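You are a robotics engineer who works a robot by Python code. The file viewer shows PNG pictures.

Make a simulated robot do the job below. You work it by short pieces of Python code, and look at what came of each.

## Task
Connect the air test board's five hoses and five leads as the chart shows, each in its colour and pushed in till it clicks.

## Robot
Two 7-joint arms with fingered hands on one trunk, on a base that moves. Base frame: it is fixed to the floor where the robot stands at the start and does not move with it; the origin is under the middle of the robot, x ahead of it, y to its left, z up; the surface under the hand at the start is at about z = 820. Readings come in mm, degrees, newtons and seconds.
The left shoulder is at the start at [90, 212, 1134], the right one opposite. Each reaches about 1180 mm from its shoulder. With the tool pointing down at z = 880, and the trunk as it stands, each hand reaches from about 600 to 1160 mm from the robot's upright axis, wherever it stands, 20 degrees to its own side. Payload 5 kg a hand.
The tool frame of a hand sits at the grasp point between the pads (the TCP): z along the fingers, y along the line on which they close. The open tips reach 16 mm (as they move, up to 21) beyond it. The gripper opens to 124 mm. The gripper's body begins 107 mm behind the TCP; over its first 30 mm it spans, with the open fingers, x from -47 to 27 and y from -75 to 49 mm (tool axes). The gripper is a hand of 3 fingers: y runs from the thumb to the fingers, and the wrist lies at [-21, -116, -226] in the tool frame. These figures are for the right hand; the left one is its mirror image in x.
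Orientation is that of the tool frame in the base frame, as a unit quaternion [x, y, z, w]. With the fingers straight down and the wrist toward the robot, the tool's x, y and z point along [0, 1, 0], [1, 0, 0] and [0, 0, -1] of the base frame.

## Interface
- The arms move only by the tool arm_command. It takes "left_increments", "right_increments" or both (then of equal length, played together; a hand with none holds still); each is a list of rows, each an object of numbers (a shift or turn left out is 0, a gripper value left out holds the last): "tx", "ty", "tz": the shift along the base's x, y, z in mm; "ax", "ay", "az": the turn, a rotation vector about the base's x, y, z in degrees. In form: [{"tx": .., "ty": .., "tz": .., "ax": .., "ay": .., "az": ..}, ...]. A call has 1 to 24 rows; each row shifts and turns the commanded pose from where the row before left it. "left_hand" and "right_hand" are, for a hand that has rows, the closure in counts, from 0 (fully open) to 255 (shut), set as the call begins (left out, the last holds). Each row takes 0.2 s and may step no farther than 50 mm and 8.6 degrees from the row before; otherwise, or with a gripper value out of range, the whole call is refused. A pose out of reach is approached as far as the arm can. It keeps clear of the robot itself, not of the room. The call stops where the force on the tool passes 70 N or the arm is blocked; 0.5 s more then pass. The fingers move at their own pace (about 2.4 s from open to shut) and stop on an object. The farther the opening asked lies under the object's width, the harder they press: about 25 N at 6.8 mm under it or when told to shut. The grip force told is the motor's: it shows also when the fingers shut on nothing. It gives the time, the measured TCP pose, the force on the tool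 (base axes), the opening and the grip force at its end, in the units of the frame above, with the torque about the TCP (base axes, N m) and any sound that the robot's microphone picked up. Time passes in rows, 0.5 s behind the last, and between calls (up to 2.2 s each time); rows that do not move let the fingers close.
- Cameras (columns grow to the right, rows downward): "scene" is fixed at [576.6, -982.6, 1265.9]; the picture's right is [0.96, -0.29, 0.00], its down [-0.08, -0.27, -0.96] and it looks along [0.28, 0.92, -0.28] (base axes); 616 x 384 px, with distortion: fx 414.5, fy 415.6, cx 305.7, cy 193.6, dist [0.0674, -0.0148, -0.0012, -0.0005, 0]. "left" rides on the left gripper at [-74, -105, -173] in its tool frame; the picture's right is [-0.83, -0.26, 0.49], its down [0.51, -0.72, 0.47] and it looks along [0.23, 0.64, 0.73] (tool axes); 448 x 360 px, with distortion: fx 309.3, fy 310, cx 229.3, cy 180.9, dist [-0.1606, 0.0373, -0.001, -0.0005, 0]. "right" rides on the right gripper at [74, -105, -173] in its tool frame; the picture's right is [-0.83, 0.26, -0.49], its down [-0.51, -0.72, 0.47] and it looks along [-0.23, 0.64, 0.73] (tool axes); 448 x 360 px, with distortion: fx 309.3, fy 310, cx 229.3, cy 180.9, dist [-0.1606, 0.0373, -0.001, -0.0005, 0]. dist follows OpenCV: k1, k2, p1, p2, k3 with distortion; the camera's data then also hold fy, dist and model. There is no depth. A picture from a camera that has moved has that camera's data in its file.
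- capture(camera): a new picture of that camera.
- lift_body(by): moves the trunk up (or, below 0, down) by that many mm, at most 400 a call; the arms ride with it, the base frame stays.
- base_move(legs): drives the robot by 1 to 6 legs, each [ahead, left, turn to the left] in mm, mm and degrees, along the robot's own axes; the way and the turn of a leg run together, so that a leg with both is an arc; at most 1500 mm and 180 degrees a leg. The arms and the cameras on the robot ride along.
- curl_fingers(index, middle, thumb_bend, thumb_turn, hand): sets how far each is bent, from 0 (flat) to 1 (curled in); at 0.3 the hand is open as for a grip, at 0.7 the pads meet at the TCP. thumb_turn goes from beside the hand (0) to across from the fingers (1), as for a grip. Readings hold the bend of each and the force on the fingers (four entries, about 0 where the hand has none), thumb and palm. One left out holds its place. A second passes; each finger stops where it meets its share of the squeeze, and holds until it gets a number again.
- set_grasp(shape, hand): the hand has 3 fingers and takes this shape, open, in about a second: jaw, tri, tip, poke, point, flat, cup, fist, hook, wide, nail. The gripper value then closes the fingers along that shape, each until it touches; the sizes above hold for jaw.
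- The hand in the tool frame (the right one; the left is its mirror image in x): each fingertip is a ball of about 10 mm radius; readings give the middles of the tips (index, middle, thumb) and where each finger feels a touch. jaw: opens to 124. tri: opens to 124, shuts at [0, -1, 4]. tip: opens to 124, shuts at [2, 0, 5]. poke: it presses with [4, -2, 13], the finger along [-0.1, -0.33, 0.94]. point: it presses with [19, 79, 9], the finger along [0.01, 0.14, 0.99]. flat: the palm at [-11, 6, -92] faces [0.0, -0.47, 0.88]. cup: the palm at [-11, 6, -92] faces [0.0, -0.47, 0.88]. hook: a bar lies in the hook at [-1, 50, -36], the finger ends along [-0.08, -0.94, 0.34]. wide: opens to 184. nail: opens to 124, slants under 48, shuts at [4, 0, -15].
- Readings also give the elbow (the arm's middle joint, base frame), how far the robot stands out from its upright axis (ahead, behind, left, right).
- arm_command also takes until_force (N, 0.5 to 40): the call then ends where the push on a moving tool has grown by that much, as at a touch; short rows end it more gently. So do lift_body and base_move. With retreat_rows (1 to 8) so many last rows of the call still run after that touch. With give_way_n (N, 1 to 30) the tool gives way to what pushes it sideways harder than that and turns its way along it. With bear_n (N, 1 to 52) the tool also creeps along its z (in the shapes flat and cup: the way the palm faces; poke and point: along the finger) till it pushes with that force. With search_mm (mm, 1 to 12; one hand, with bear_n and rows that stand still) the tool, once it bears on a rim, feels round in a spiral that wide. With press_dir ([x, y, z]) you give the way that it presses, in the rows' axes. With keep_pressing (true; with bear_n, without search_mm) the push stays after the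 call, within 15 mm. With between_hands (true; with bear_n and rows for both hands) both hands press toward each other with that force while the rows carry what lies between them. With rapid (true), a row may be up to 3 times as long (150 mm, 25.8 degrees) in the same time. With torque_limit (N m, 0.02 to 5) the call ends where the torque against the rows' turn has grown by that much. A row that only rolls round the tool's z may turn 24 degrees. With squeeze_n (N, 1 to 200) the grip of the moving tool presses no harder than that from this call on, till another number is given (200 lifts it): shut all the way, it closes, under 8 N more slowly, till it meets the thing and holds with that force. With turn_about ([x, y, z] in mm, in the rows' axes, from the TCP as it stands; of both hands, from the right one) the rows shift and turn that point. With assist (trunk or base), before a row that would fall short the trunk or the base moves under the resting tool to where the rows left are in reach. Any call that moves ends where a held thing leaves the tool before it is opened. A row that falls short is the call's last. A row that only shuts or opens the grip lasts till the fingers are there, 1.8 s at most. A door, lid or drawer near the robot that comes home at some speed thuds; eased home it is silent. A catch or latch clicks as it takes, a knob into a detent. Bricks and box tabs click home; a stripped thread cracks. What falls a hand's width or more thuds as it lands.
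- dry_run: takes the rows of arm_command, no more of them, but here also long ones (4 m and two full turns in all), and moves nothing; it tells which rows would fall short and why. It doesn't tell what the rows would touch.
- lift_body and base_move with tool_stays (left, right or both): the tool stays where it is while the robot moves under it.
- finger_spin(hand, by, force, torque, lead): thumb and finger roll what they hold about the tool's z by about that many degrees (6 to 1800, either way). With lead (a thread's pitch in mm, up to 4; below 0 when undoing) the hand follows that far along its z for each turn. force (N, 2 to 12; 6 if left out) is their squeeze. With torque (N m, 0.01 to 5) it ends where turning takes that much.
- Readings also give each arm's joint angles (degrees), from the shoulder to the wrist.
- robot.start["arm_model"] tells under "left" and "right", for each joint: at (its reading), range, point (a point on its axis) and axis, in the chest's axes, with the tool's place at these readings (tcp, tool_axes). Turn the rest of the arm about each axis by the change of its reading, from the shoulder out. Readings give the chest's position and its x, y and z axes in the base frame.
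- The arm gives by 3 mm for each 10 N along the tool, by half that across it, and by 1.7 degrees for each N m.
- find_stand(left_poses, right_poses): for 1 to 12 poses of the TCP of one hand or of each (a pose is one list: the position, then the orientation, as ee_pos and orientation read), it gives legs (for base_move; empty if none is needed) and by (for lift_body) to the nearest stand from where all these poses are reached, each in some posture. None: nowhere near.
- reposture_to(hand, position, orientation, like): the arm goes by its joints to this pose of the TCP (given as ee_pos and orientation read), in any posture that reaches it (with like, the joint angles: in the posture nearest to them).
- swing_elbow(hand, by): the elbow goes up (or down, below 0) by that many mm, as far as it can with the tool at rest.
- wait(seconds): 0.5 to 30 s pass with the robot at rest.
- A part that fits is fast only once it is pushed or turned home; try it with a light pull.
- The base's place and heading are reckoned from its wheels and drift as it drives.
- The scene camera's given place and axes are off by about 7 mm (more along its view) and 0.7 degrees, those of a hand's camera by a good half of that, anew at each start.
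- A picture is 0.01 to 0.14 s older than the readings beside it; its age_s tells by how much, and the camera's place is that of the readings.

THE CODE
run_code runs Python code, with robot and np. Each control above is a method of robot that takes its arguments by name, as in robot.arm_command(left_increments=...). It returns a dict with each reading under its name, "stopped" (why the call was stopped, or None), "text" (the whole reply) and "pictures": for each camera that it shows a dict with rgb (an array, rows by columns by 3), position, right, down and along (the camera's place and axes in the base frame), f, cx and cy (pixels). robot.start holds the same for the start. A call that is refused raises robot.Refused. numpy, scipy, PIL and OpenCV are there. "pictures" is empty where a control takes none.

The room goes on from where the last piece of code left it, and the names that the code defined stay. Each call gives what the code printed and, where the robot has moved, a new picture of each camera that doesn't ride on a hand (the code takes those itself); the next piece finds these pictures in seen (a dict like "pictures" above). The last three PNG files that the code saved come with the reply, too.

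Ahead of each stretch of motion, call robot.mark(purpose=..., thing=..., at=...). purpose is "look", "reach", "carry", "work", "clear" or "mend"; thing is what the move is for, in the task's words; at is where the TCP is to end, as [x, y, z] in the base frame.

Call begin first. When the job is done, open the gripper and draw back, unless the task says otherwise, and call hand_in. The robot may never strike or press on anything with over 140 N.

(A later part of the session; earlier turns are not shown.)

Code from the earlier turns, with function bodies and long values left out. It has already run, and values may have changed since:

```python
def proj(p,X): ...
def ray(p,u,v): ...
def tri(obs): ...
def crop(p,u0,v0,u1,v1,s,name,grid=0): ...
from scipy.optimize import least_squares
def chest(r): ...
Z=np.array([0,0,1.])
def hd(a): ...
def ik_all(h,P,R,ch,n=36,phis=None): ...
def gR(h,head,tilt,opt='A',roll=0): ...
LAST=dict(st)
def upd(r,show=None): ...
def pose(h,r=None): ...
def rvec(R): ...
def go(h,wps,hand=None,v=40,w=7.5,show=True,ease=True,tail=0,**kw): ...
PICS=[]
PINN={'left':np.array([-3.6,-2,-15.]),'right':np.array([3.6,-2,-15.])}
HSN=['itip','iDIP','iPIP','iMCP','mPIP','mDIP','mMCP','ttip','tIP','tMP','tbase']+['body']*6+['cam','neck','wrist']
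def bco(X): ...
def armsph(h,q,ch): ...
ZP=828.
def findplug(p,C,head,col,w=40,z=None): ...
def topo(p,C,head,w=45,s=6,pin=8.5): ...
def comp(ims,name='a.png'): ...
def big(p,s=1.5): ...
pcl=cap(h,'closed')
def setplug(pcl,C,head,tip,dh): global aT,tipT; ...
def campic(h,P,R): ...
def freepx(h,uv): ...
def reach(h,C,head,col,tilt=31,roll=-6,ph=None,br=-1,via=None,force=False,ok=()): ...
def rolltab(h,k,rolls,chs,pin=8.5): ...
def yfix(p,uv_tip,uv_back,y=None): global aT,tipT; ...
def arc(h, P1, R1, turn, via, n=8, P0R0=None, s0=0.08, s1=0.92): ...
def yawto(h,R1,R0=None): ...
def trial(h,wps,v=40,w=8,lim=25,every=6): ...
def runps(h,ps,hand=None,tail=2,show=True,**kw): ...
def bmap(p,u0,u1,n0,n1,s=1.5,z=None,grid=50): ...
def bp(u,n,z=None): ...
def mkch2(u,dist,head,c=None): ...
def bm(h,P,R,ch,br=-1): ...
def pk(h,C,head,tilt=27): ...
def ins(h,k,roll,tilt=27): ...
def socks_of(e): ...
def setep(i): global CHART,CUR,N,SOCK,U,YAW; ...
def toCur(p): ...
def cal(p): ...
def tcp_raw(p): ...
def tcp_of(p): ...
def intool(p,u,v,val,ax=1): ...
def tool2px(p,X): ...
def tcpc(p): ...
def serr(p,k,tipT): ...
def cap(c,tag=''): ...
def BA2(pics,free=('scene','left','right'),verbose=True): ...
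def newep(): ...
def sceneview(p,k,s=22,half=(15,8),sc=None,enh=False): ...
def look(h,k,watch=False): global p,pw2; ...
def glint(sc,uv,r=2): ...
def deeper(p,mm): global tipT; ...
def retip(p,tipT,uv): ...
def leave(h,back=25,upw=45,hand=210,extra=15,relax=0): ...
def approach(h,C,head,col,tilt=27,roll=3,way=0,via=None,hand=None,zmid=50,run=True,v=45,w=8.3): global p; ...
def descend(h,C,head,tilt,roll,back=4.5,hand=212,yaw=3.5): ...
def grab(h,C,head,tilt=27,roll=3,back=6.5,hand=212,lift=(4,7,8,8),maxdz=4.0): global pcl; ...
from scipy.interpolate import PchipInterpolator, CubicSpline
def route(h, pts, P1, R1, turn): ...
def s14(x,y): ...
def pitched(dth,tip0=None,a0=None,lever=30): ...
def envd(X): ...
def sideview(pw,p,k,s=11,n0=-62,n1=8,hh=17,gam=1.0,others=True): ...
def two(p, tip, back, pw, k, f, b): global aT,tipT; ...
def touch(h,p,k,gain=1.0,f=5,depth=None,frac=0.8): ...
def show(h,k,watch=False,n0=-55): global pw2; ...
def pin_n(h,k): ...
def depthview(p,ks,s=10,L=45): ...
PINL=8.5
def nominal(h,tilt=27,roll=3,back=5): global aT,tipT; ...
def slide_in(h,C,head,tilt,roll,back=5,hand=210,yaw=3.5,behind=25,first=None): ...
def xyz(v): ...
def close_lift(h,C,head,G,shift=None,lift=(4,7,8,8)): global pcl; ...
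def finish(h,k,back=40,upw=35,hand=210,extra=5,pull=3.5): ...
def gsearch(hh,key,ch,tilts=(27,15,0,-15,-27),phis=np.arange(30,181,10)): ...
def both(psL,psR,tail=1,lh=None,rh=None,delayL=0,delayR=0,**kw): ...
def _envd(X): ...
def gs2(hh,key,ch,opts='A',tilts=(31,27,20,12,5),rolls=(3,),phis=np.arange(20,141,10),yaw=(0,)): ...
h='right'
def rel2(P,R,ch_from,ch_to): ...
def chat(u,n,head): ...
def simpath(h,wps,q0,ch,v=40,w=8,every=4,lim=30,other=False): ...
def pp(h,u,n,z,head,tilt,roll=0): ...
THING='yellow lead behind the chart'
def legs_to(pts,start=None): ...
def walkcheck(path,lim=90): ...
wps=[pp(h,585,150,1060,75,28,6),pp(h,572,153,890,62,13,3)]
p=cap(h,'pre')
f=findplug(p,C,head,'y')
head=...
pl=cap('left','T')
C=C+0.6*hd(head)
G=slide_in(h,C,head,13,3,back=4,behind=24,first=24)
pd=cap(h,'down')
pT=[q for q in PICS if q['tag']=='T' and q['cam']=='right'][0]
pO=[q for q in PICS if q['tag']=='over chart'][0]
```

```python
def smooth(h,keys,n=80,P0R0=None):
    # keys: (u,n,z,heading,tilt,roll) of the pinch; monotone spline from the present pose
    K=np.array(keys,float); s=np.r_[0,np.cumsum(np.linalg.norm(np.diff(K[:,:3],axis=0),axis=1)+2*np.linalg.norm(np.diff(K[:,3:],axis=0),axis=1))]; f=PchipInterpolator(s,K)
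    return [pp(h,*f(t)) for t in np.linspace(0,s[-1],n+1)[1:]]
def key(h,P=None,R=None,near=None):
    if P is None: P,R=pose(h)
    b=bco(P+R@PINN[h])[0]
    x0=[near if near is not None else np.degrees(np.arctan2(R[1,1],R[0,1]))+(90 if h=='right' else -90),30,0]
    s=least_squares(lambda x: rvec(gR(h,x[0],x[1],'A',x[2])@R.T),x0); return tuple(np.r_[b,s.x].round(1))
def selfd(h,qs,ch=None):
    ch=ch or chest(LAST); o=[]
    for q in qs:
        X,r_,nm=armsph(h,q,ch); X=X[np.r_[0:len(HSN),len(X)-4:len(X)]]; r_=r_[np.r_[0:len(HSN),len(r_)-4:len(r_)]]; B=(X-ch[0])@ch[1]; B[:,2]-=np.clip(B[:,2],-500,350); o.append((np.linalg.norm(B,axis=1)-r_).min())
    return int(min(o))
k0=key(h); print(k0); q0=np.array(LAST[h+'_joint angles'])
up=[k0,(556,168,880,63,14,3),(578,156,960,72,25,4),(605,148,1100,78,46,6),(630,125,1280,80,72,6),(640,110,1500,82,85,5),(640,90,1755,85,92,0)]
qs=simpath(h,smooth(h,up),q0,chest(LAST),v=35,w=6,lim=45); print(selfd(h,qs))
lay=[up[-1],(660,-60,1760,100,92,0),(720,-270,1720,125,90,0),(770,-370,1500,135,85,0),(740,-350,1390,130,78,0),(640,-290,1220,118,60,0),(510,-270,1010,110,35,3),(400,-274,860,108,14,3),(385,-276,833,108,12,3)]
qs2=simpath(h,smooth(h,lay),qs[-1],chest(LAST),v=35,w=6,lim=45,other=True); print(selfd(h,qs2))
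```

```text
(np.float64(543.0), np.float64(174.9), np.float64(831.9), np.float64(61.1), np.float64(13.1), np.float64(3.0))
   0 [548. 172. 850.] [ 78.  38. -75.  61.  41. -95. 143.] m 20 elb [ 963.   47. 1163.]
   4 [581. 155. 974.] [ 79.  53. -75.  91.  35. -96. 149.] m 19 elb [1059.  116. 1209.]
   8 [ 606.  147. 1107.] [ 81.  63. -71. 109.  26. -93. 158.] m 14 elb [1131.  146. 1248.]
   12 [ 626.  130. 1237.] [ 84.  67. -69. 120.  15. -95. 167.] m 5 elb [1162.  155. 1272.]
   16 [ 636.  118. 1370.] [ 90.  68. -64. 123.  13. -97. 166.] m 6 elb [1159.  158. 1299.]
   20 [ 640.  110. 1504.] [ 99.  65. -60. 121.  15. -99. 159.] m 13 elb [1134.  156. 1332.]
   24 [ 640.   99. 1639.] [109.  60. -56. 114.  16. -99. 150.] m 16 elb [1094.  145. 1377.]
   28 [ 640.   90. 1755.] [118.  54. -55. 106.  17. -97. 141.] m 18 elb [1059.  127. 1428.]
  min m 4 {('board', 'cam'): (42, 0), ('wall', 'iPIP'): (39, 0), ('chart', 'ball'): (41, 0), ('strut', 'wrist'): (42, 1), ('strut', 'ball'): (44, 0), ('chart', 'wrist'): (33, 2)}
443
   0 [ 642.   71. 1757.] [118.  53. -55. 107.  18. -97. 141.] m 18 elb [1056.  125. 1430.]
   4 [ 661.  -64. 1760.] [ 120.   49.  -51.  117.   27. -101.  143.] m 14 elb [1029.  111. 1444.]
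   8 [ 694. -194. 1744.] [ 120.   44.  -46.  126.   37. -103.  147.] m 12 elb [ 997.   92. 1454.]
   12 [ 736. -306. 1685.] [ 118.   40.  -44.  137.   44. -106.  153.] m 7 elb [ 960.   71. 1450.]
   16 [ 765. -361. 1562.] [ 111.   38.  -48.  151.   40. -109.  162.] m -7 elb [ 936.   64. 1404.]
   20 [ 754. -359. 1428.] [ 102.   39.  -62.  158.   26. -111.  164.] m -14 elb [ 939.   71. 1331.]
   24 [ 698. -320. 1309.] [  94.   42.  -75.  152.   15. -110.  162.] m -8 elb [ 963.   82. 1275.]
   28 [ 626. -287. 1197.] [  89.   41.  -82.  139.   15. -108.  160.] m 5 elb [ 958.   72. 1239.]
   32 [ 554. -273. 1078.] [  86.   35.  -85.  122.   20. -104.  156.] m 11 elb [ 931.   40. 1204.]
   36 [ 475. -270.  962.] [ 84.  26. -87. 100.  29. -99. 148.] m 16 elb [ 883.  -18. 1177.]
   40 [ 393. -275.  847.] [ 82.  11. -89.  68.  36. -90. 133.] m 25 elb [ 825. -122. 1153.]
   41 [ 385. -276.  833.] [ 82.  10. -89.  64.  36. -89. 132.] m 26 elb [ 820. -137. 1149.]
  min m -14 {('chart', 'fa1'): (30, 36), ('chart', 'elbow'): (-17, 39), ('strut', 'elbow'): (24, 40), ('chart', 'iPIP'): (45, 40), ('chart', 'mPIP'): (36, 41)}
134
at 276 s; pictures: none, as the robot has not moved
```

```python
up=[k0,(556,168,880,63,14,3),(578,156,960,75,25,2),(605,148,1100,88,46,0),(625,125,1280,98,70,-3),(620,100,1500,104,82,-5),(600,70,1755,108,88,-5)]
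qs=simpath(h,smooth(h,up),q0,chest(LAST),v=35,w=6,lim=45,every=5); print(selfd(h,qs))
lay=[up[-1],(520,-80,1760,118,88,-3),(380,-260,1720,130,88,0),(320,-290,1520,138,85,0),(335,-290,1400,142,80,0),(470,-285,1220,160,62,0),(630,-285,1020,190,38,3),(760,-315,870,215,16,3),(780,-330,833,220,12,3)]
qs2=simpath(h,smooth(h,lay),qs[-1],chest(LAST),v=35,w=6,lim=45,other=True); print(selfd(h,qs2))
```

```text
0 [548. 172. 850.] [ 78.  38. -75.  61.  41. -95. 143.] m 20 elb [ 963.   47. 1163.]
   5 [587. 153. 999.] [ 80.  56. -76.  96.  31. -93. 147.] m 22 elb [1082.  127. 1221.]
   10 [ 615.  141. 1165.] [ 82.  71. -72. 117.  17. -81. 153.] m 19 elb [1189.  158. 1273.]
   15 [ 625.  119. 1332.] [ 87.  77. -67. 123.  13. -71. 156.] m 16 elb [1232.  163. 1308.]
   20 [ 620.  100. 1502.] [ 97.  74. -59. 121.  22. -69. 148.] m 23 elb [1208.  164. 1335.]
   25 [ 608.   80. 1672.] [110.  64. -54. 111.  32. -72. 136.] m 33 elb [1134.  154. 1380.]
   28 [ 600.   70. 1755.] [117.  58. -53. 103.  35. -74. 130.] m 41 elb [1091.  139. 1417.]
  min m 15 {('board', 'cam'): (42, 0), ('wall', 'iPIP'): (39, 0), ('chart', 'ball'): (40, 0), ('strut', 'wrist'): (42, 1), ('strut', 'ball'): (44, 0), ('chart', 'wrist'): (30, 3)}
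485
   0 [ 592.   53. 1756.] [117.  57. -53. 103.  35. -74. 131.] m 41 elb [1080.  136. 1420.]
   4 [ 528.  -67. 1760.] [118.  46. -55. 102.  34. -76. 134.] m 38 elb [1001.   98. 1439.]
   8 [ 451. -181. 1750.] [118.  34. -57.  96.  32. -74. 138.] m 34 elb [ 921.   41. 1450.]
   12 [ 365. -269. 1700.] [115.  25. -59.  89.  29. -66. 140.] m 32 elb [ 862.  -11. 1430.]
   16 [ 325. -288. 1570.] [105.  26. -62.  91.  24. -58. 142.] m 30 elb [ 857.   -5. 1356.]
   20 [ 328. -290. 1434.] [ 97.  30. -66.  97.  21. -52. 143.] m 29 elb [ 883.   19. 1288.]
   24 [ 385. -288. 1313.] [ 92.  39. -71. 105.  26. -46. 136.] m 36 elb [ 941.   65. 1261.]
   28 [ 475. -285. 1213.] [ 92.  49. -80. 114.  37. -38. 122.] m 30 elb [1012.  109. 1269.]
   32 [ 559. -285. 1107.] [ 97.  55. -94. 117.  53. -29.  97.] m 27 elb [1053.  131. 1293.]
   36 [ 645. -286. 1003.] [ 101.   56. -108.  119.   64.  -26.   69.] m 25 elb [1064.  136. 1308.]
   40 [ 737. -306.  902.] [  97.   55. -115.  124.   51.  -30.   58.] m 20 elb [1058.  131. 1283.]
   43 [ 780. -330.  833.] [  91.   52. -117.  124.   36.  -33.   56.] m 20 elb [1041.  117. 1242.]
  min m 19 {('chart', 'ball'): (-32, 42), ('chart', 'wrist'): (40, 38), ('chart', 'fa3'): (17, 40), ('chart', 'fa2'): (35, 43)}
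412
at 276 s; pictures: none, as the robot has not moved
```

```python
lay=[up[-1],(520,-80,1760,118,88,-3),(380,-260,1720,128,88,0),(320,-290,1520,132,85,0),(335,-290,1400,135,80,0),(470,-285,1220,146,62,0),(635,-290,1020,163,38,3),(772,-335,870,180,16,3),(790,-355,833,184,12,3)]
qs2=simpath(h,smooth(h,lay),qs[-1],chest(LAST),v=35,w=6,lim=55,other=True,every=6); print(selfd(h,qs2))
```

```text
0 [ 592.   53. 1756.] [117.  57. -53. 103.  35. -74. 131.] m 41 elb [1080.  136. 1420.]
   6 [ 489. -126. 1758.] [118.  40. -56.  99.  33. -76. 136.] m 36 elb [ 959.   71. 1447.]
   12 [ 363. -270. 1697.] [115.  25. -60.  89.  27. -68. 141.] m 31 elb [ 859.  -17. 1432.]
   18 [ 321. -290. 1497.] [101.  26. -66.  94.  17. -61. 148.] m 24 elb [ 859.   -3. 1324.]
   24 [ 389. -288. 1308.] [ 92.  37. -72. 108.  19. -58. 144.] m 28 elb [ 928.   55. 1259.]
   30 [ 523. -286. 1153.] [ 88.  50. -81. 123.  26. -55. 132.] m 21 elb [1023.  111. 1247.]
   36 [ 656. -292.  997.] [ 86.  56. -94. 130.  28. -53. 114.] m 14 elb [1079.  131. 1238.]
   42 [ 784. -348.  846.] [  79.   50. -108.  133.   14.  -64.  101.] m 11 elb [1050.  102. 1179.]
   43 [ 790. -355.  833.] [  78.   48. -109.  132.   12.  -65.  100.] m 12 elb [1042.   95. 1171.]
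  min m 10 {('chart', 'ball'): (15, 38), ('chart', 'fa2'): (48, 43)}
359
at 276 s; pictures: none, as the robot has not moved
```

```python
THING='third yellow lead, from behind the chart'
p=close_lift(h,C,head,G,None,lift=(4,7,8))
```

```text
closed: dz 0.8 open 7.6 grip 12.2
lifted: open 5.5 grip 11.0 None
at 280 s; pictures: scene, a.png
```

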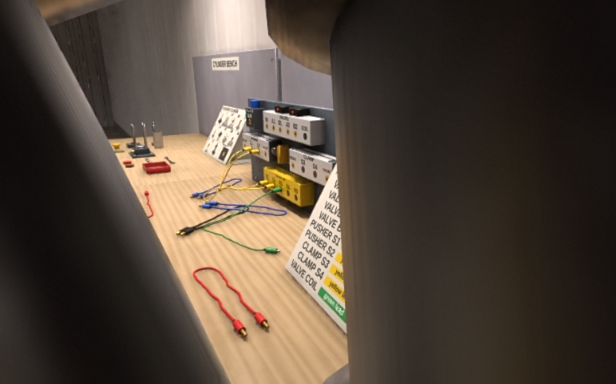

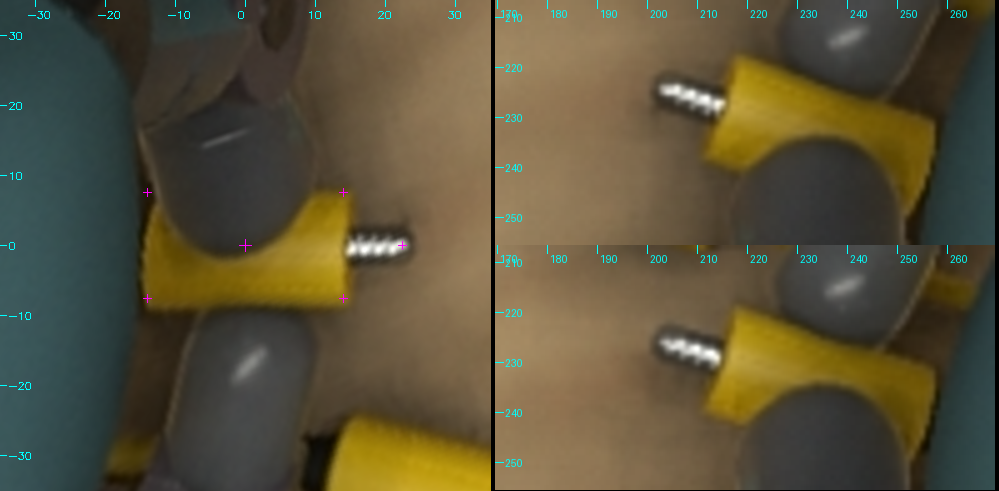

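```python
setplug(pcl,C,head,(23.5,0),0)
k0=key(h); up1=[k0,(558,167,885,64,15,3),(578,156,960,75,25,2),(605,148,1100,88,46,0),(618,135,1200,94,60,-2)]
robot.mark(purpose='carry',thing=THING,at=list(map(float,bp(790,-355,820))))
r=go(h,smooth(h,up1),v=26,w=5,tail=1)
p=cap(h,'lift1'); pl=cap('left'); comp([big(p,1.7),big(pl,1.7)])
```

```text
tipT [26.3 -4.4 -6.9] aT [ 0.971 -0.063  0.23 ] px [[202.1 223.8]]
t 283.8 stop None P [1134.1, -210.6, 1189.7] F [-0.3, -0.1, -0.7] M [0.02, 0.0, 0.03] open 4.6 grip 10.8
   q [81.4, 72.1, -69.8, 119.1, 15.9, -79.7, 153.7] elb [1291.7, -783.6, 1278.7] tips [[7.3, 12.0, -14.0], [-11.9, -2.1, -71.0], [1.2, -15.0, -16.2]] ff [10.5, 0.1, 0.0, 0.1, 10.1, 0.0]
    ["right joints allow a turn about the tool's z of: [70.0, -110.0]"]
at 284 s; pictures: scene, a.png
```

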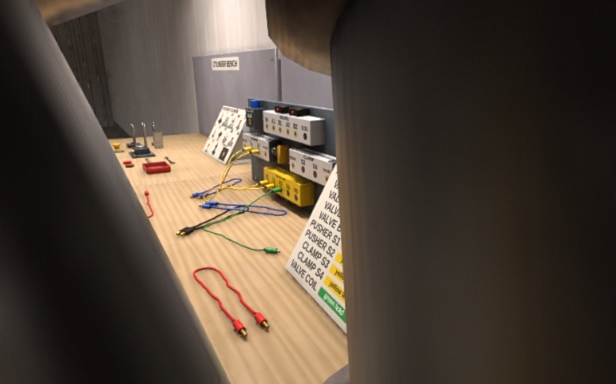

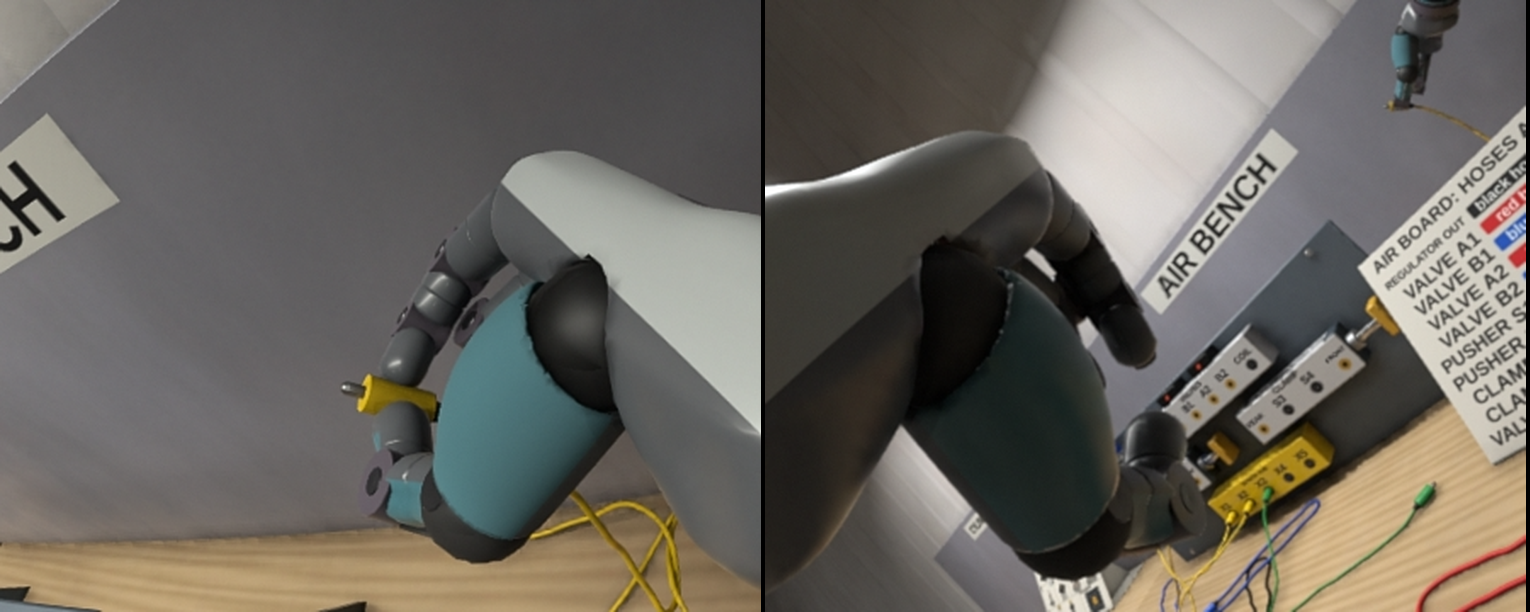

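```python
comp([crop(p,290,270,448,360,6,'tmp.jpg',10),crop(pl,350,0,448,100,6,'tmp.jpg',10)],'a.png'); comp([bmap(p,500,920,60,320,s=2.5,grid=50)],'b.png')
```

```text
at 284 s; pictures: a.png, b.png
```

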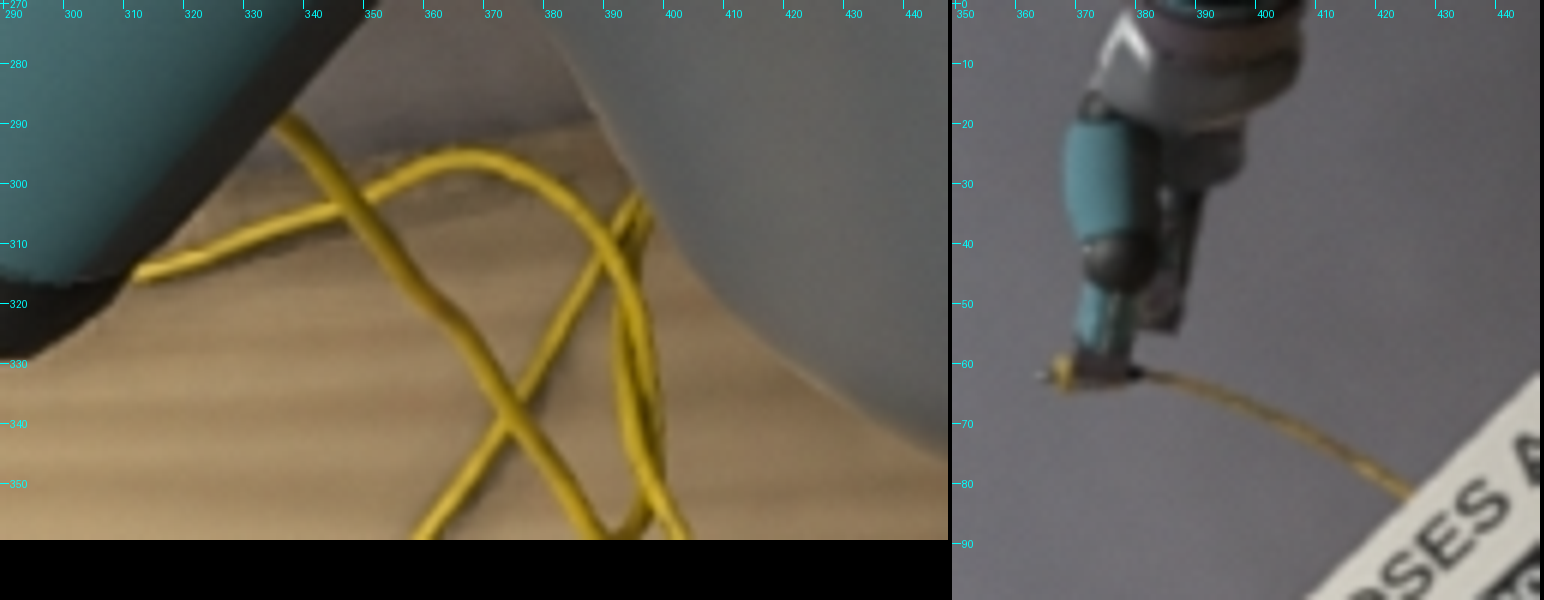

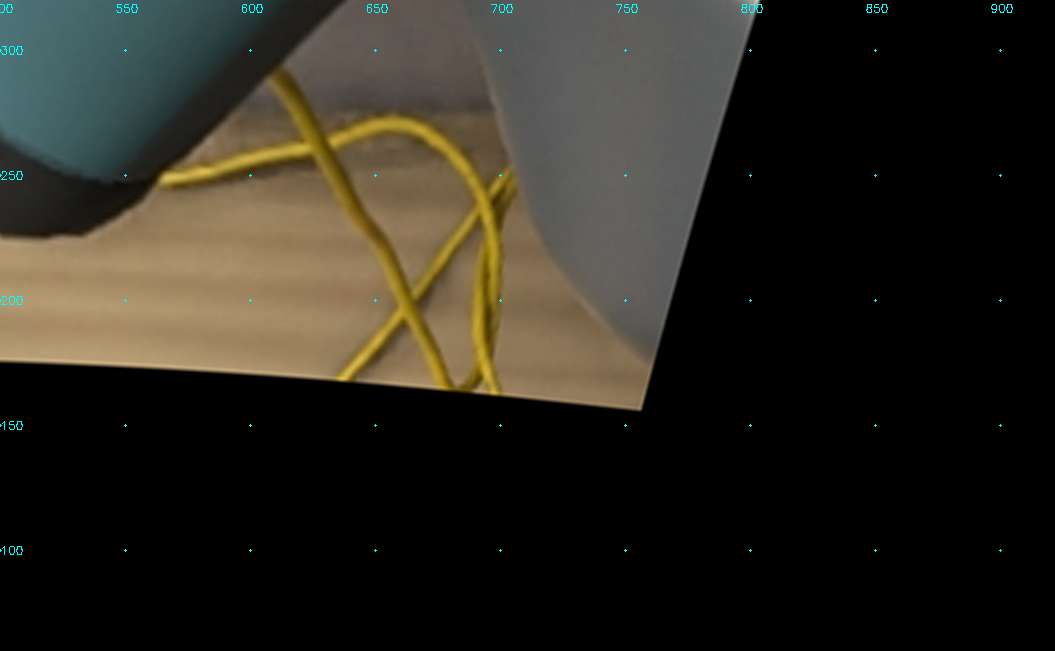

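```python
k0=key(h); up2=[k0,(628,122,1300,99,72,-3),(625,105,1500,104,82,-5),(605,85,1765,108,86,-5)]
r=go(h,smooth(h,up2),v=26,w=5,tail=4)
p=cap(h,'lift2'); pl=cap('left'); comp([big(p,1.7),big(pl,1.7)])
```

```text
t 289.7 stop None P [1078.8, -202.9, 1759.3] F [1.0, 0.0, 0.6] M [-0.02, -0.01, -0.01] open 4.8 grip 11.5
   q [117.3, 58.2, -52.4, 100.8, 36.6, -73.7, 126.4] elb [1245.8, -680.7, 1421.9] tips [[6.0, 11.5, -14.1], [-11.9, -2.1, -71.0], [0.4, -15.2, -15.6]] ff [10.7, 0.0, 0.1, 0.0, 10.3, 0.1]
    ["right joints allow a turn about the tool's z of: [80.0, -360.0]", 'heard: thud']
t 290.7 stop None P [1077.4, -202.8, 1759.9] F [-0.3, -0.4, -0.2] M [-0.02, 0.01, 0.02] open 4.8 grip 11.4
   q [117.3, 58.3, -52.4, 100.9, 36.5, -73.7, 126.4] elb [1245.8, -680.7, 1421.9] tips [[6.0, 11.5, -14.1], [-11.9, -2.1, -71.0], [0.4, -15.2, -15.6]] ff [10.7, 0.0, 0.0, 0.1, 10.4, 0.0]
    ["right joints allow a turn about the tool's z of: [80.0, -360.0]"]
at 291 s; pictures: scene, a.png
```

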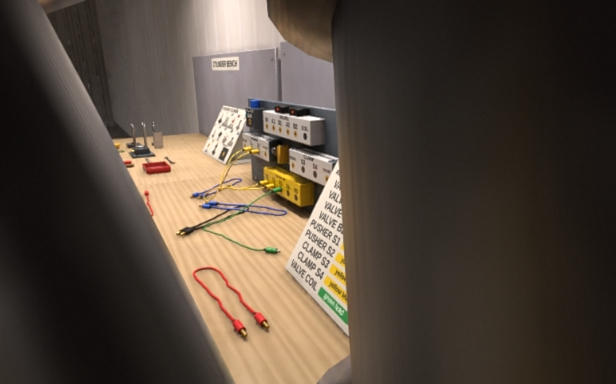

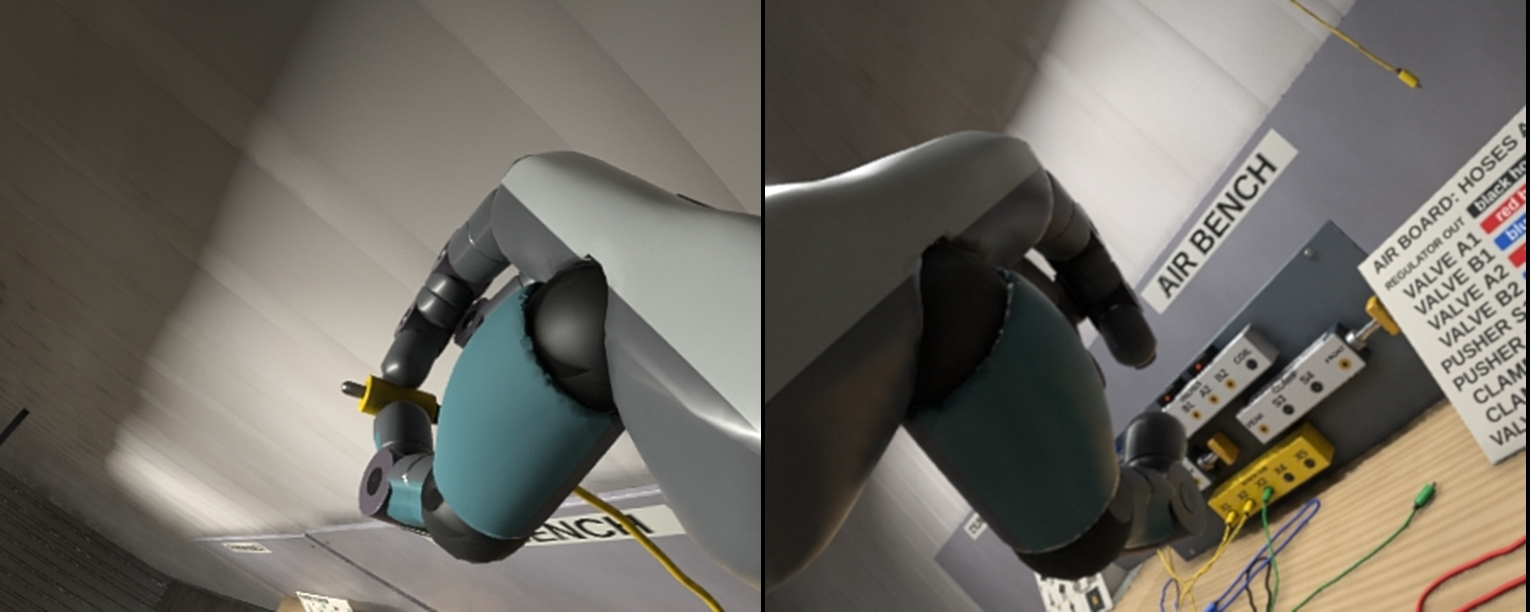

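```python
def nearvert(pic,uv,Pv):
    d=ray(cal(pic),*uv); c=cal(pic)['position']; t=np.linalg.lstsq(np.c_[d,-Z],Pv-c,rcond=None)[0]; return bco(c+d*t[0])[0].round()
Pv=pose(h)[0]+pose(h)[1]@PINN[h]; print(bco(Pv).round(),nearvert(pl,(385,50.6),Pv),nearvert(pl,(311,1),Pv))
k0=key(h); print(k0)
lay=[k0,(520,-80,1765,118,87,-3),(390,-255,1730,127,87,0),(325,-288,1560,131,85,0),(318,-290,1450,133,84,0)]
lay2=[lay[-1],(340,-290,1365,135,78,0),(475,-290,1200,146,58,0),(635,-305,1010,162,32,3),(765,-345,870,178,10,3),(785,-360,836,182,6,3)]
qs=simpath(h,smooth(h,lay),np.array(LAST[h+'_joint angles']),chest(LAST),v=26,w=5,lim=55,other=True,every=8)
qs2=simpath(h,smooth(h,lay2),qs[-1],chest(LAST),v=26,w=5,lim=55,other=True,every=6); print(selfd(h,qs2))
```

```text
[[ 603.   84. 1764.]] [ 657.   84. 1192.] [ 636.   85. 1414.]
(np.float64(603.1), np.float64(84.1), np.float64(1764.2), np.float64(108.1), np.float64(86.4), np.float64(-5.6))
   0 [ 598.   72. 1764.] [117.  57. -53. 101.  36. -74. 127.] m 41 elb [1086.  136. 1423.]
   8 [ 504. -105. 1764.] [118.  42. -55. 100.  34. -77. 134.] m 38 elb [ 972.   79. 1449.]
   16 [ 384. -259. 1725.] [117.  25. -59.  89.  29. -72. 140.] m 32 elb [ 866.  -13. 1450.]
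   24 [ 323. -289. 1537.] [104.  25. -64.  93.  19. -63. 146.] m 26 elb [ 853.  -10. 1346.]
   28 [ 318. -290. 1450.] [ 97.  27. -66.  95.  13. -60. 149.] m 23 elb [ 865.   -0. 1296.]
  min m 23 {}
   0 [ 320. -290. 1436.] [ 97.  28. -67.  96.  13. -59. 149.] m 23 elb [ 868.    2. 1291.]
   6 [ 382. -290. 1299.] [ 91.  36. -72. 107.  18. -60. 144.] m 28 elb [ 921.   47. 1256.]
   12 [ 485. -290. 1188.] [ 89.  45. -79. 119.  25. -59. 134.] m 25 elb [ 989.   93. 1252.]
   18 [ 582. -298. 1072.] [ 88.  51. -88. 126.  30. -59. 123.] m 18 elb [1032.  113. 1247.]
   24 [ 684. -315.  960.] [ 86.  52. -98. 131.  27. -64. 111.] m 13 elb [1043.  114. 1230.]
   30 [ 780. -356.  846.] [  80.   45. -109.  133.   15.  -74.  102.] m 11 elb [1010.   81. 1179.]
   31 [ 785. -360.  836.] [  80.   44. -110.  132.   14.  -74.  101.] m 12 elb [1006.   77. 1173.]
  min m 11 {('chart', 'ball'): (25, 25), ('chart', 'fa2'): (34, 30), ('chart', 'fa1'): (44, 31)}
347
at 291 s; pictures: none, as the robot has not moved
```

```python
lay=[k0,(515,-85,1765,118,87,-3),(365,-270,1725,127,88,0),(285,-308,1560,131,87,0),(275,-310,1430,133,86,0)]
r=go(h,smooth(h,lay),v=26,w=5,tail=4)
p=cap(h,'hover'); pl=cap('left'); sc=cap('scene'); comp([big(p,1.3),big(pl,1.7)])
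```

```text
t 299.2 stop None P [622.8, 11.9, 1589.5] F [0.4, 0.3, 0.0] M [0.02, 0.02, -0.01] open 4.6 grip 11.2
   q [108.1, 19.9, -64.2, 84.4, 18.9, -61.9, 146.3] elb [1006.2, -463.5, 1380.5] tips [[6.1, 10.8, -14.6], [-11.9, -2.1, -71.0], [-0.1, -15.2, -16.8]] ff [11.6, 0.0, 0.1, 0.0, 10.9, 0.0]
    ["right joints allow a turn about the tool's z of: [120.0, -80.0]"]
t 301.8 stop None P [615.6, 24.7, 1425.6] F [-0.2, 0.3, -0.5] M [-0.01, 0.0, 0.01] open 4.6 grip 11.1
   q [96.2, 22.0, -66.5, 88.5, 8.6, -56.2, 151.2] elb [1020.4, -472.3, 1281.7] tips [[6.1, 10.8, -14.6], [-11.9, -2.1, -71.0], [-0.1, -15.2, -16.8]] ff [11.6, 0.1, 0.0, 0.1, 11.0, 0.0]
    ["right joints allow a turn about the tool's z of: [130.0, -70.0]"]
at 303 s; pictures: scene, a.png
```

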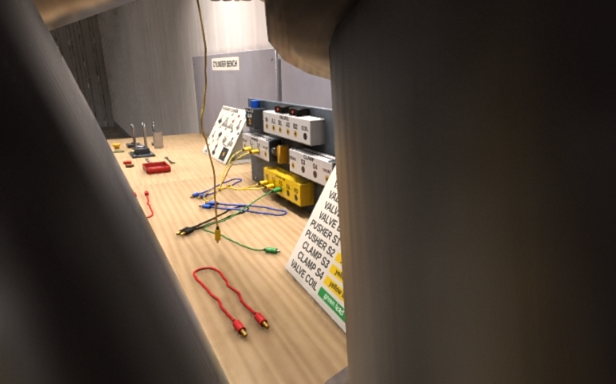

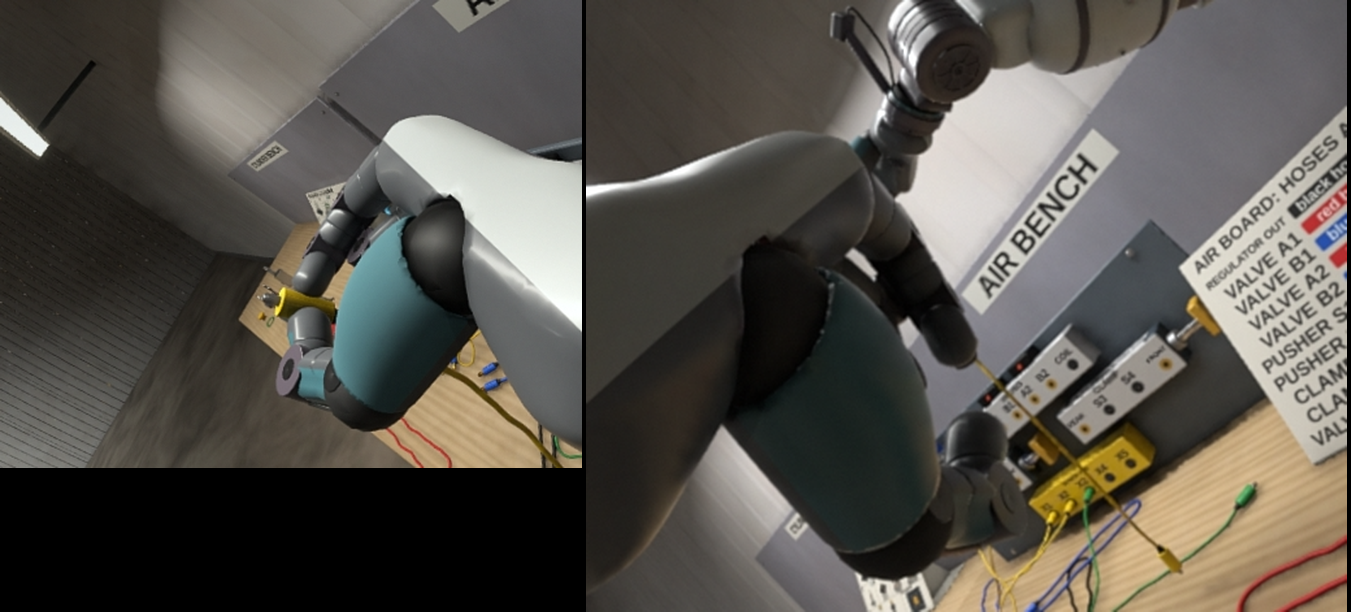

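```python
X,e=tri([(cal(sc),218,242),(cal(pl),(1181-586)/1.7,573/1.7)]); print(bco(X).round(),e)
comp([crop(sc,195,205,245,260,10,'tmp.jpg',10),crop(pl,325,305,375,355,10,'tmp.jpg',10)])
```

```text
[[ 257. -300.  849.]] [array([ 0., -0.]), array([0., 0.])]
at 303 s; pictures: a.png
```

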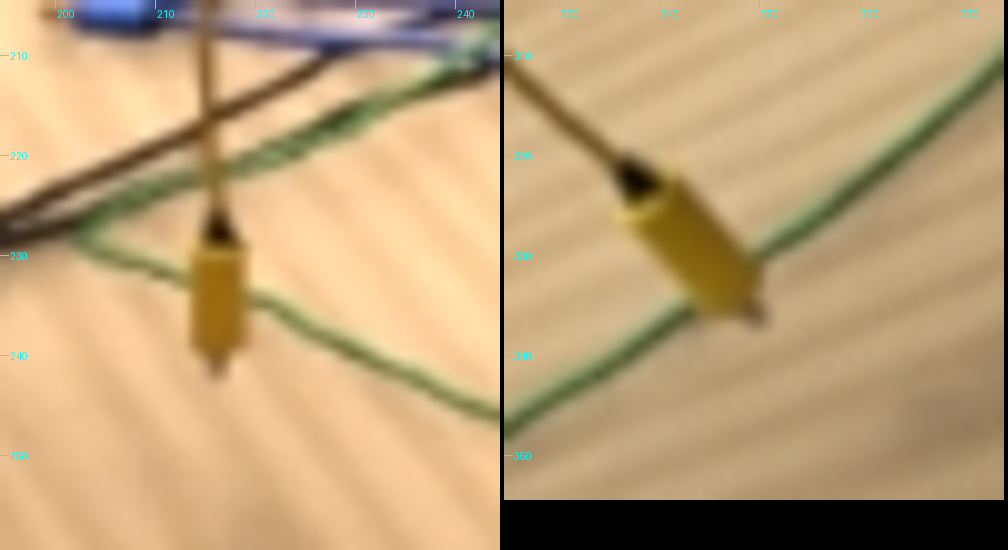

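```python
k0=key(h)
lay2=[k0,(292,-303,1400,134,84,0),(350,-296,1350,136,77,0),(482,-292,1190,146,57,0),(637,-305,1005,162,31,3),(765,-345,868,178,9,3),(785,-360,838,182,5,3)]
qs2=simpath(h,smooth(h,lay2),np.array(LAST[h+'_joint angles']),chest(LAST),v=26,w=5,lim=55,other=True,every=60)
r=go(h,smooth(h,lay2),v=26,w=5,tail=1)
p=cap(h,'laid'); pl=cap('left'); sc=cap('scene'); comp([big(p,1.3),big(pl,1.3)],'a.png'); comp([bmap(sc,100,950,-480,-100,s=1.6)],'b.png')
```

```text
0 [ 281. -306. 1419.] [ 95.  23. -67.  90.   9. -56. 151.] m 21 elb [ 843.  -26. 1275.]
   32 [ 785. -360.  838.] [  80.   43. -110.  133.   15.  -76.  101.] m 11 elb [1001.   76. 1170.]
  min m 10 {('chart', 'ball'): (24, 26), ('chart', 'fa2'): (32, 30), ('chart', 'fa1'): (39, 32)}
t 309.0 stop None P [704.9, -350.1, 976.9] F [0.0, -0.1, -0.6] M [0.01, -0.01, 0.03] open 4.1 grip 11.6
   q [85.9, 51.6, -93.0, 129.8, 28.9, -63.2, 113.8] elb [1208.7, -637.7, 1229.3] tips [[6.1, 10.8, -14.6], [-11.9, -2.1, -71.0], [-0.2, -15.4, -15.8]] ff [9.7, 0.0, 0.0, 0.0, 9.9, 0.1]
    ["right joints allow a turn about the tool's z of: [90.0, -360.0]"]
t 311.2 stop None P [689.4, -493.3, 822.8] F [0.1, 0.0, 0.7] M [0.02, -0.06, 0.04] open 4.1 grip 11.5
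   q [79.2, 43.3, -109.0, 132.4, 14.8, -75.6, 100.0] elb [1162.7, -609.8, 1166.8] tips [[6.1, 10.8, -14.6], [-11.9, -2.1, -71.0], [-0.2, -15.4, -15.8]] ff [10.1, 0.0, 0.1, 0.0, 9.9, 0.0]
    ["right joints allow a turn about the tool's z of: [80.0, -80.0]"]
at 311 s; pictures: scene, a.png, b.png
```

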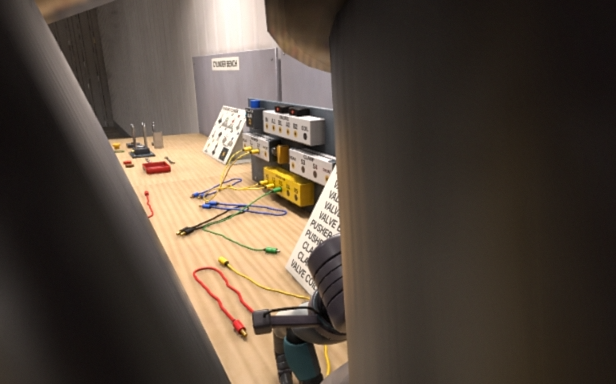

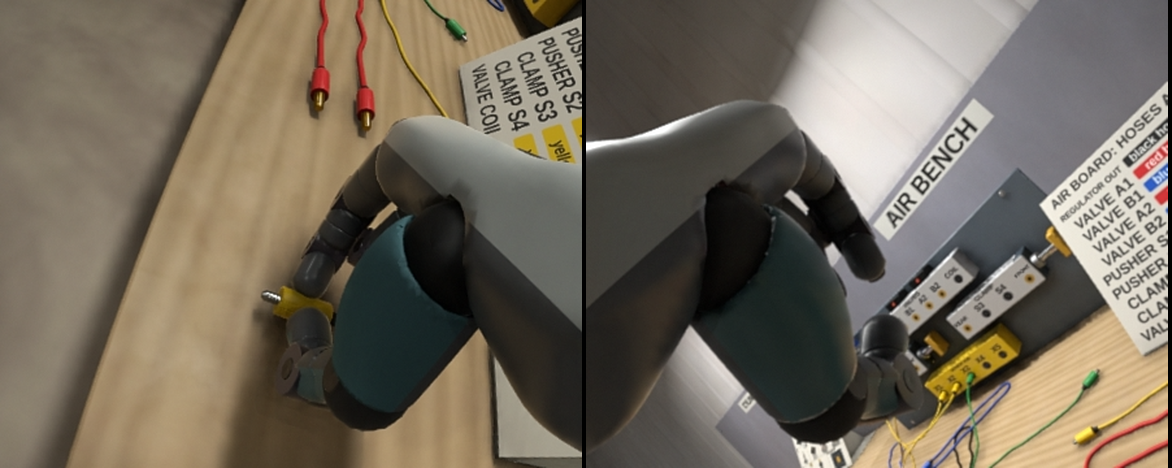

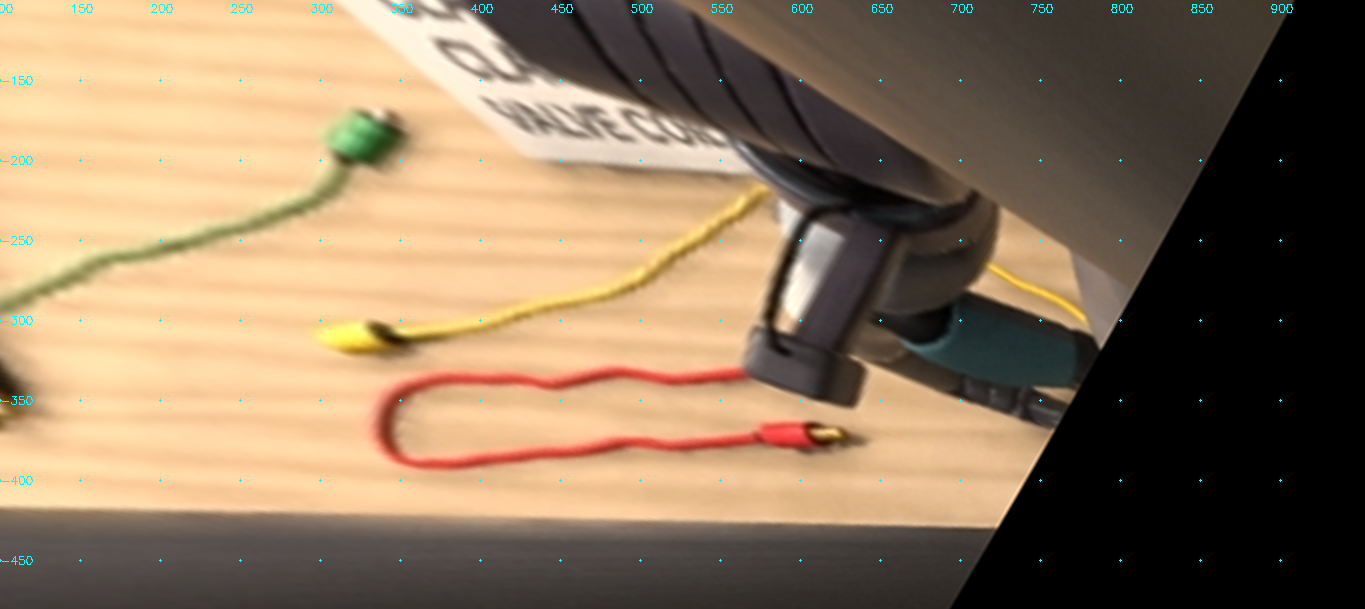

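```python
k0=key(h); print(k0)
bk=[(k0[0],k0[1],k0[2]-4)+k0[3:],(783,-362,880,180,8,3),(750,-345,1050,165,22,3),(720,-250,1220,140,28,0),(730,-40,1265,118,22,0)]
qs=simpath(h,smooth(h,bk),np.array(LAST[h+'_joint angles']),chest(LAST),v=40,w=8,lim=55,other=True,every=3)
pc=campic(h,*pp(h,*bk[-1])); pts=[bp(u,n,ZP) for u,n in((480,0),(480,250),(700,0),(700,130),(700,250),(880,0),(880,250))]; uv=proj(pc,pts); print(uv.round().tolist(),freepx(h,uv))
```

```text
(np.float64(783.8), np.float64(-361.0), np.float64(838.1), np.float64(182.1), np.float64(5.2), np.float64(3.0))
   0 [ 783. -362.  861.] [  80.   44. -108.  134.   17.  -76.  101.] m 10 elb [1007.   81. 1176.]
   3 [ 767. -356.  979.] [ 86.  49. -98. 142.  27. -78. 108.] m 2 elb [1026.  107. 1222.]
   6 [ 742. -334. 1093.] [ 92.  52. -88. 146.  39. -85. 119.] m -2 elb [1030.  119. 1270.]
   9 [ 723. -278. 1196.] [100.  54. -79. 146.  49. -94. 127.] m -2 elb [1044.  130. 1322.]
   12 [ 721. -175. 1248.] [ 105.   62.  -75.  142.   56. -100.  128.] m 2 elb [1103.  150. 1349.]
   15 [ 728.  -58. 1265.] [ 107.   70.  -75.  136.   59. -102.  121.] m 8 elb [1173.  162. 1355.]
   16 [ 730.  -40. 1265.] [ 107.   71.  -75.  134.   59. -102.  120.] m 10 elb [1182.  163. 1355.]
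  min m -3 {('chart', 'fa1'): (48, 0), ('chart', 'fa2'): (38, 0), ('chart', 'ball'): (52, 0)}
[[108.0, 262.0], [179.0, 186.0], [197.0, 324.0], [231.0, 271.0], [257.0, 231.0], [280.0, 376.0], [326.0, 270.0]] [ True  True False False False False False]
at 311 s; pictures: none, as the robot has not moved
```

```python
pts=[bp(u,n,ZP) for u in range(450,901,50) for n in range(0,261,43)]; out=[]
for u in(640,700,760,820):
  for n in(40,100,160):
    for hd_ in(110,130,150,170):
      for tl in(0,15):
       for z in (1200,1280):
        P,R=pp(h,u,n,z,hd_,tl,0); f=freepx(h,proj(campic(h,P,R),pts)).mean()
        if f<0.45: continue
        for ph,q,m,E in ik_all(h,P,R,chest(LAST),phis=[70,90]):
            if m<12 or q[5]>0: continue
            X,r_,nm=armsph(h,q,chest(LAST)); c=min((d-r_).min() for d in envd(X).values())
            if c>35: out.append((round(f,2),u,n,z,hd_,tl,ph,round(m),round(c),q.round().tolist()))
out.sort(reverse=True)
for o in out[:8]: print(o)
```

```text
(np.float64(0.89), 820, 160, 1280, 170, 0, 90, 29, 44, [43.0, 100.0, -15.0, 115.0, 86.0, -65.0, 30.0])
(np.float64(0.89), 820, 160, 1280, 170, 0, 70, 29, 44, [20.0, 84.0, 20.0, 115.0, 77.0, -82.0, 27.0])
(np.float64(0.81), 820, 160, 1200, 170, 0, 90, 27, 44, [65.0, 96.0, -44.0, 117.0, 78.0, -61.0, 32.0])
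(np.float64(0.81), 820, 160, 1200, 170, 0, 70, 27, 44, [8.0, 78.0, 25.0, 117.0, 70.0, -78.0, 27.0])
(np.float64(0.81), 820, 100, 1280, 150, 0, 90, 19, 97, [24.0, 99.0, 7.0, 125.0, 74.0, -79.0, 62.0])
(np.float64(0.81), 820, 100, 1280, 150, 0, 70, 19, 82, [49.0, 82.0, -8.0, 125.0, 66.0, -96.0, 56.0])
(np.float64(0.81), 820, 100, 1200, 150, 0, 90, 16, 92, [36.0, 94.0, -13.0, 128.0, 65.0, -76.0, 65.0])
(np.float64(0.81), 820, 100, 1200, 150, 0, 70, 16, 92, [25.0, 77.0, 8.0, 128.0, 58.0, -92.0, 56.0])
at 311 s; pictures: none, as the robot has not moved
```

```python
bk=[(k0[0],k0[1],k0[2]-4)+k0[3:],(780,-362,875,181,6,3),(715,-345,1000,174,12,3),(655,-270,1160,165,16,0),(680,-70,1235,155,12,0),(795,90,1240,148,4,0)]
qs=simpath(h,smooth(h,bk),np.array(LAST[h+'_joint angles']),chest(LAST),v=40,w=8,lim=55,other=True,every=3)
```

```text
0 [ 782. -362.  861.] [  81.   44. -108.  134.   17.  -77.  100.] m 10 elb [1002.   79. 1177.]
   3 [ 734. -352.  967.] [ 88.  46. -99. 137.  31. -78. 101.] m 7 elb [ 995.   93. 1231.]
   6 [ 684. -324. 1070.] [ 96.  48. -91. 136.  44. -79. 101.] m 8 elb [ 998.  106. 1286.]
   9 [ 655. -263. 1165.] [103.  53. -85. 133.  54. -80.  98.] m 11 elb [1033.  126. 1334.]
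   12 [ 665. -158. 1217.] [108.  63. -82. 130.  61. -81.  90.] m 14 elb [1112.  152. 1357.]
   15 [ 688.  -45. 1236.] [110.  72. -81. 126.  65. -80.  80.] m 18 elb [1188.  164. 1360.]
   18 [ 755.   50. 1240.] [111.  82. -81. 125.  66. -82.  70.] m 19 elb [1276.  162. 1356.]
   20 [ 795.   90. 1240.] [111.  88. -81. 126.  67. -83.  66.] m 18 elb [1320.  155. 1353.]
  min m 7 {('chart', 'fa1'): (44, 0), ('chart', 'fa2'): (36, 0), ('chart', 'ball'): (53, 0)}
at 311 s; pictures: none, as the robot has not moved
```

```python
robot.mark(purpose='clear',thing=THING,at=list(map(float,pp(h,*bk[1])[0])))
r=upd(robot.arm_command(**{h+'_increments':[{'tz':-4.},{'tx':0.},{'tx':0.}],h+'_hand':208}))
THING='fourth yellow lead, from behind the chart'
robot.mark(purpose='reach',thing=THING,at=list(map(float,bp(575,50,ZP))))
r=go(h,smooth(h,[key(h)]+bk[1:]),v=40,w=8,tail=1)
p=cap(h,'Y4 look'); sc=cap('scene'); comp([big(p,1.7),bmap(sc,100,950,-480,-100,s=1)],'a.png'); comp([bmap(p,400,950,-60,290,s=2)],'b.png')
```

```text
t 317.4 stop None P [1129.5, -402.9, 1223.7] F [0.2, -0.4, -0.5] M [-0.03, -0.03, 0.01] open 24.0 grip 0.1
   q [107.2, 87.5, -76.9, 125.5, 66.9, -82.9, 65.6] elb [1311.3, -897.9, 1351.9] tips [[4.2, 23.1, -13.9], [-12.7, -3.4, -56.9], [2.5, -22.1, -17.4]] ff [0.0, 0.0, 0.0, 0.1, 0.1, 0.1]
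    ["right joints allow a turn about the tool's z of: [110.0, -220.0]"]
at 317 s; pictures: scene, a.png, b.png
```

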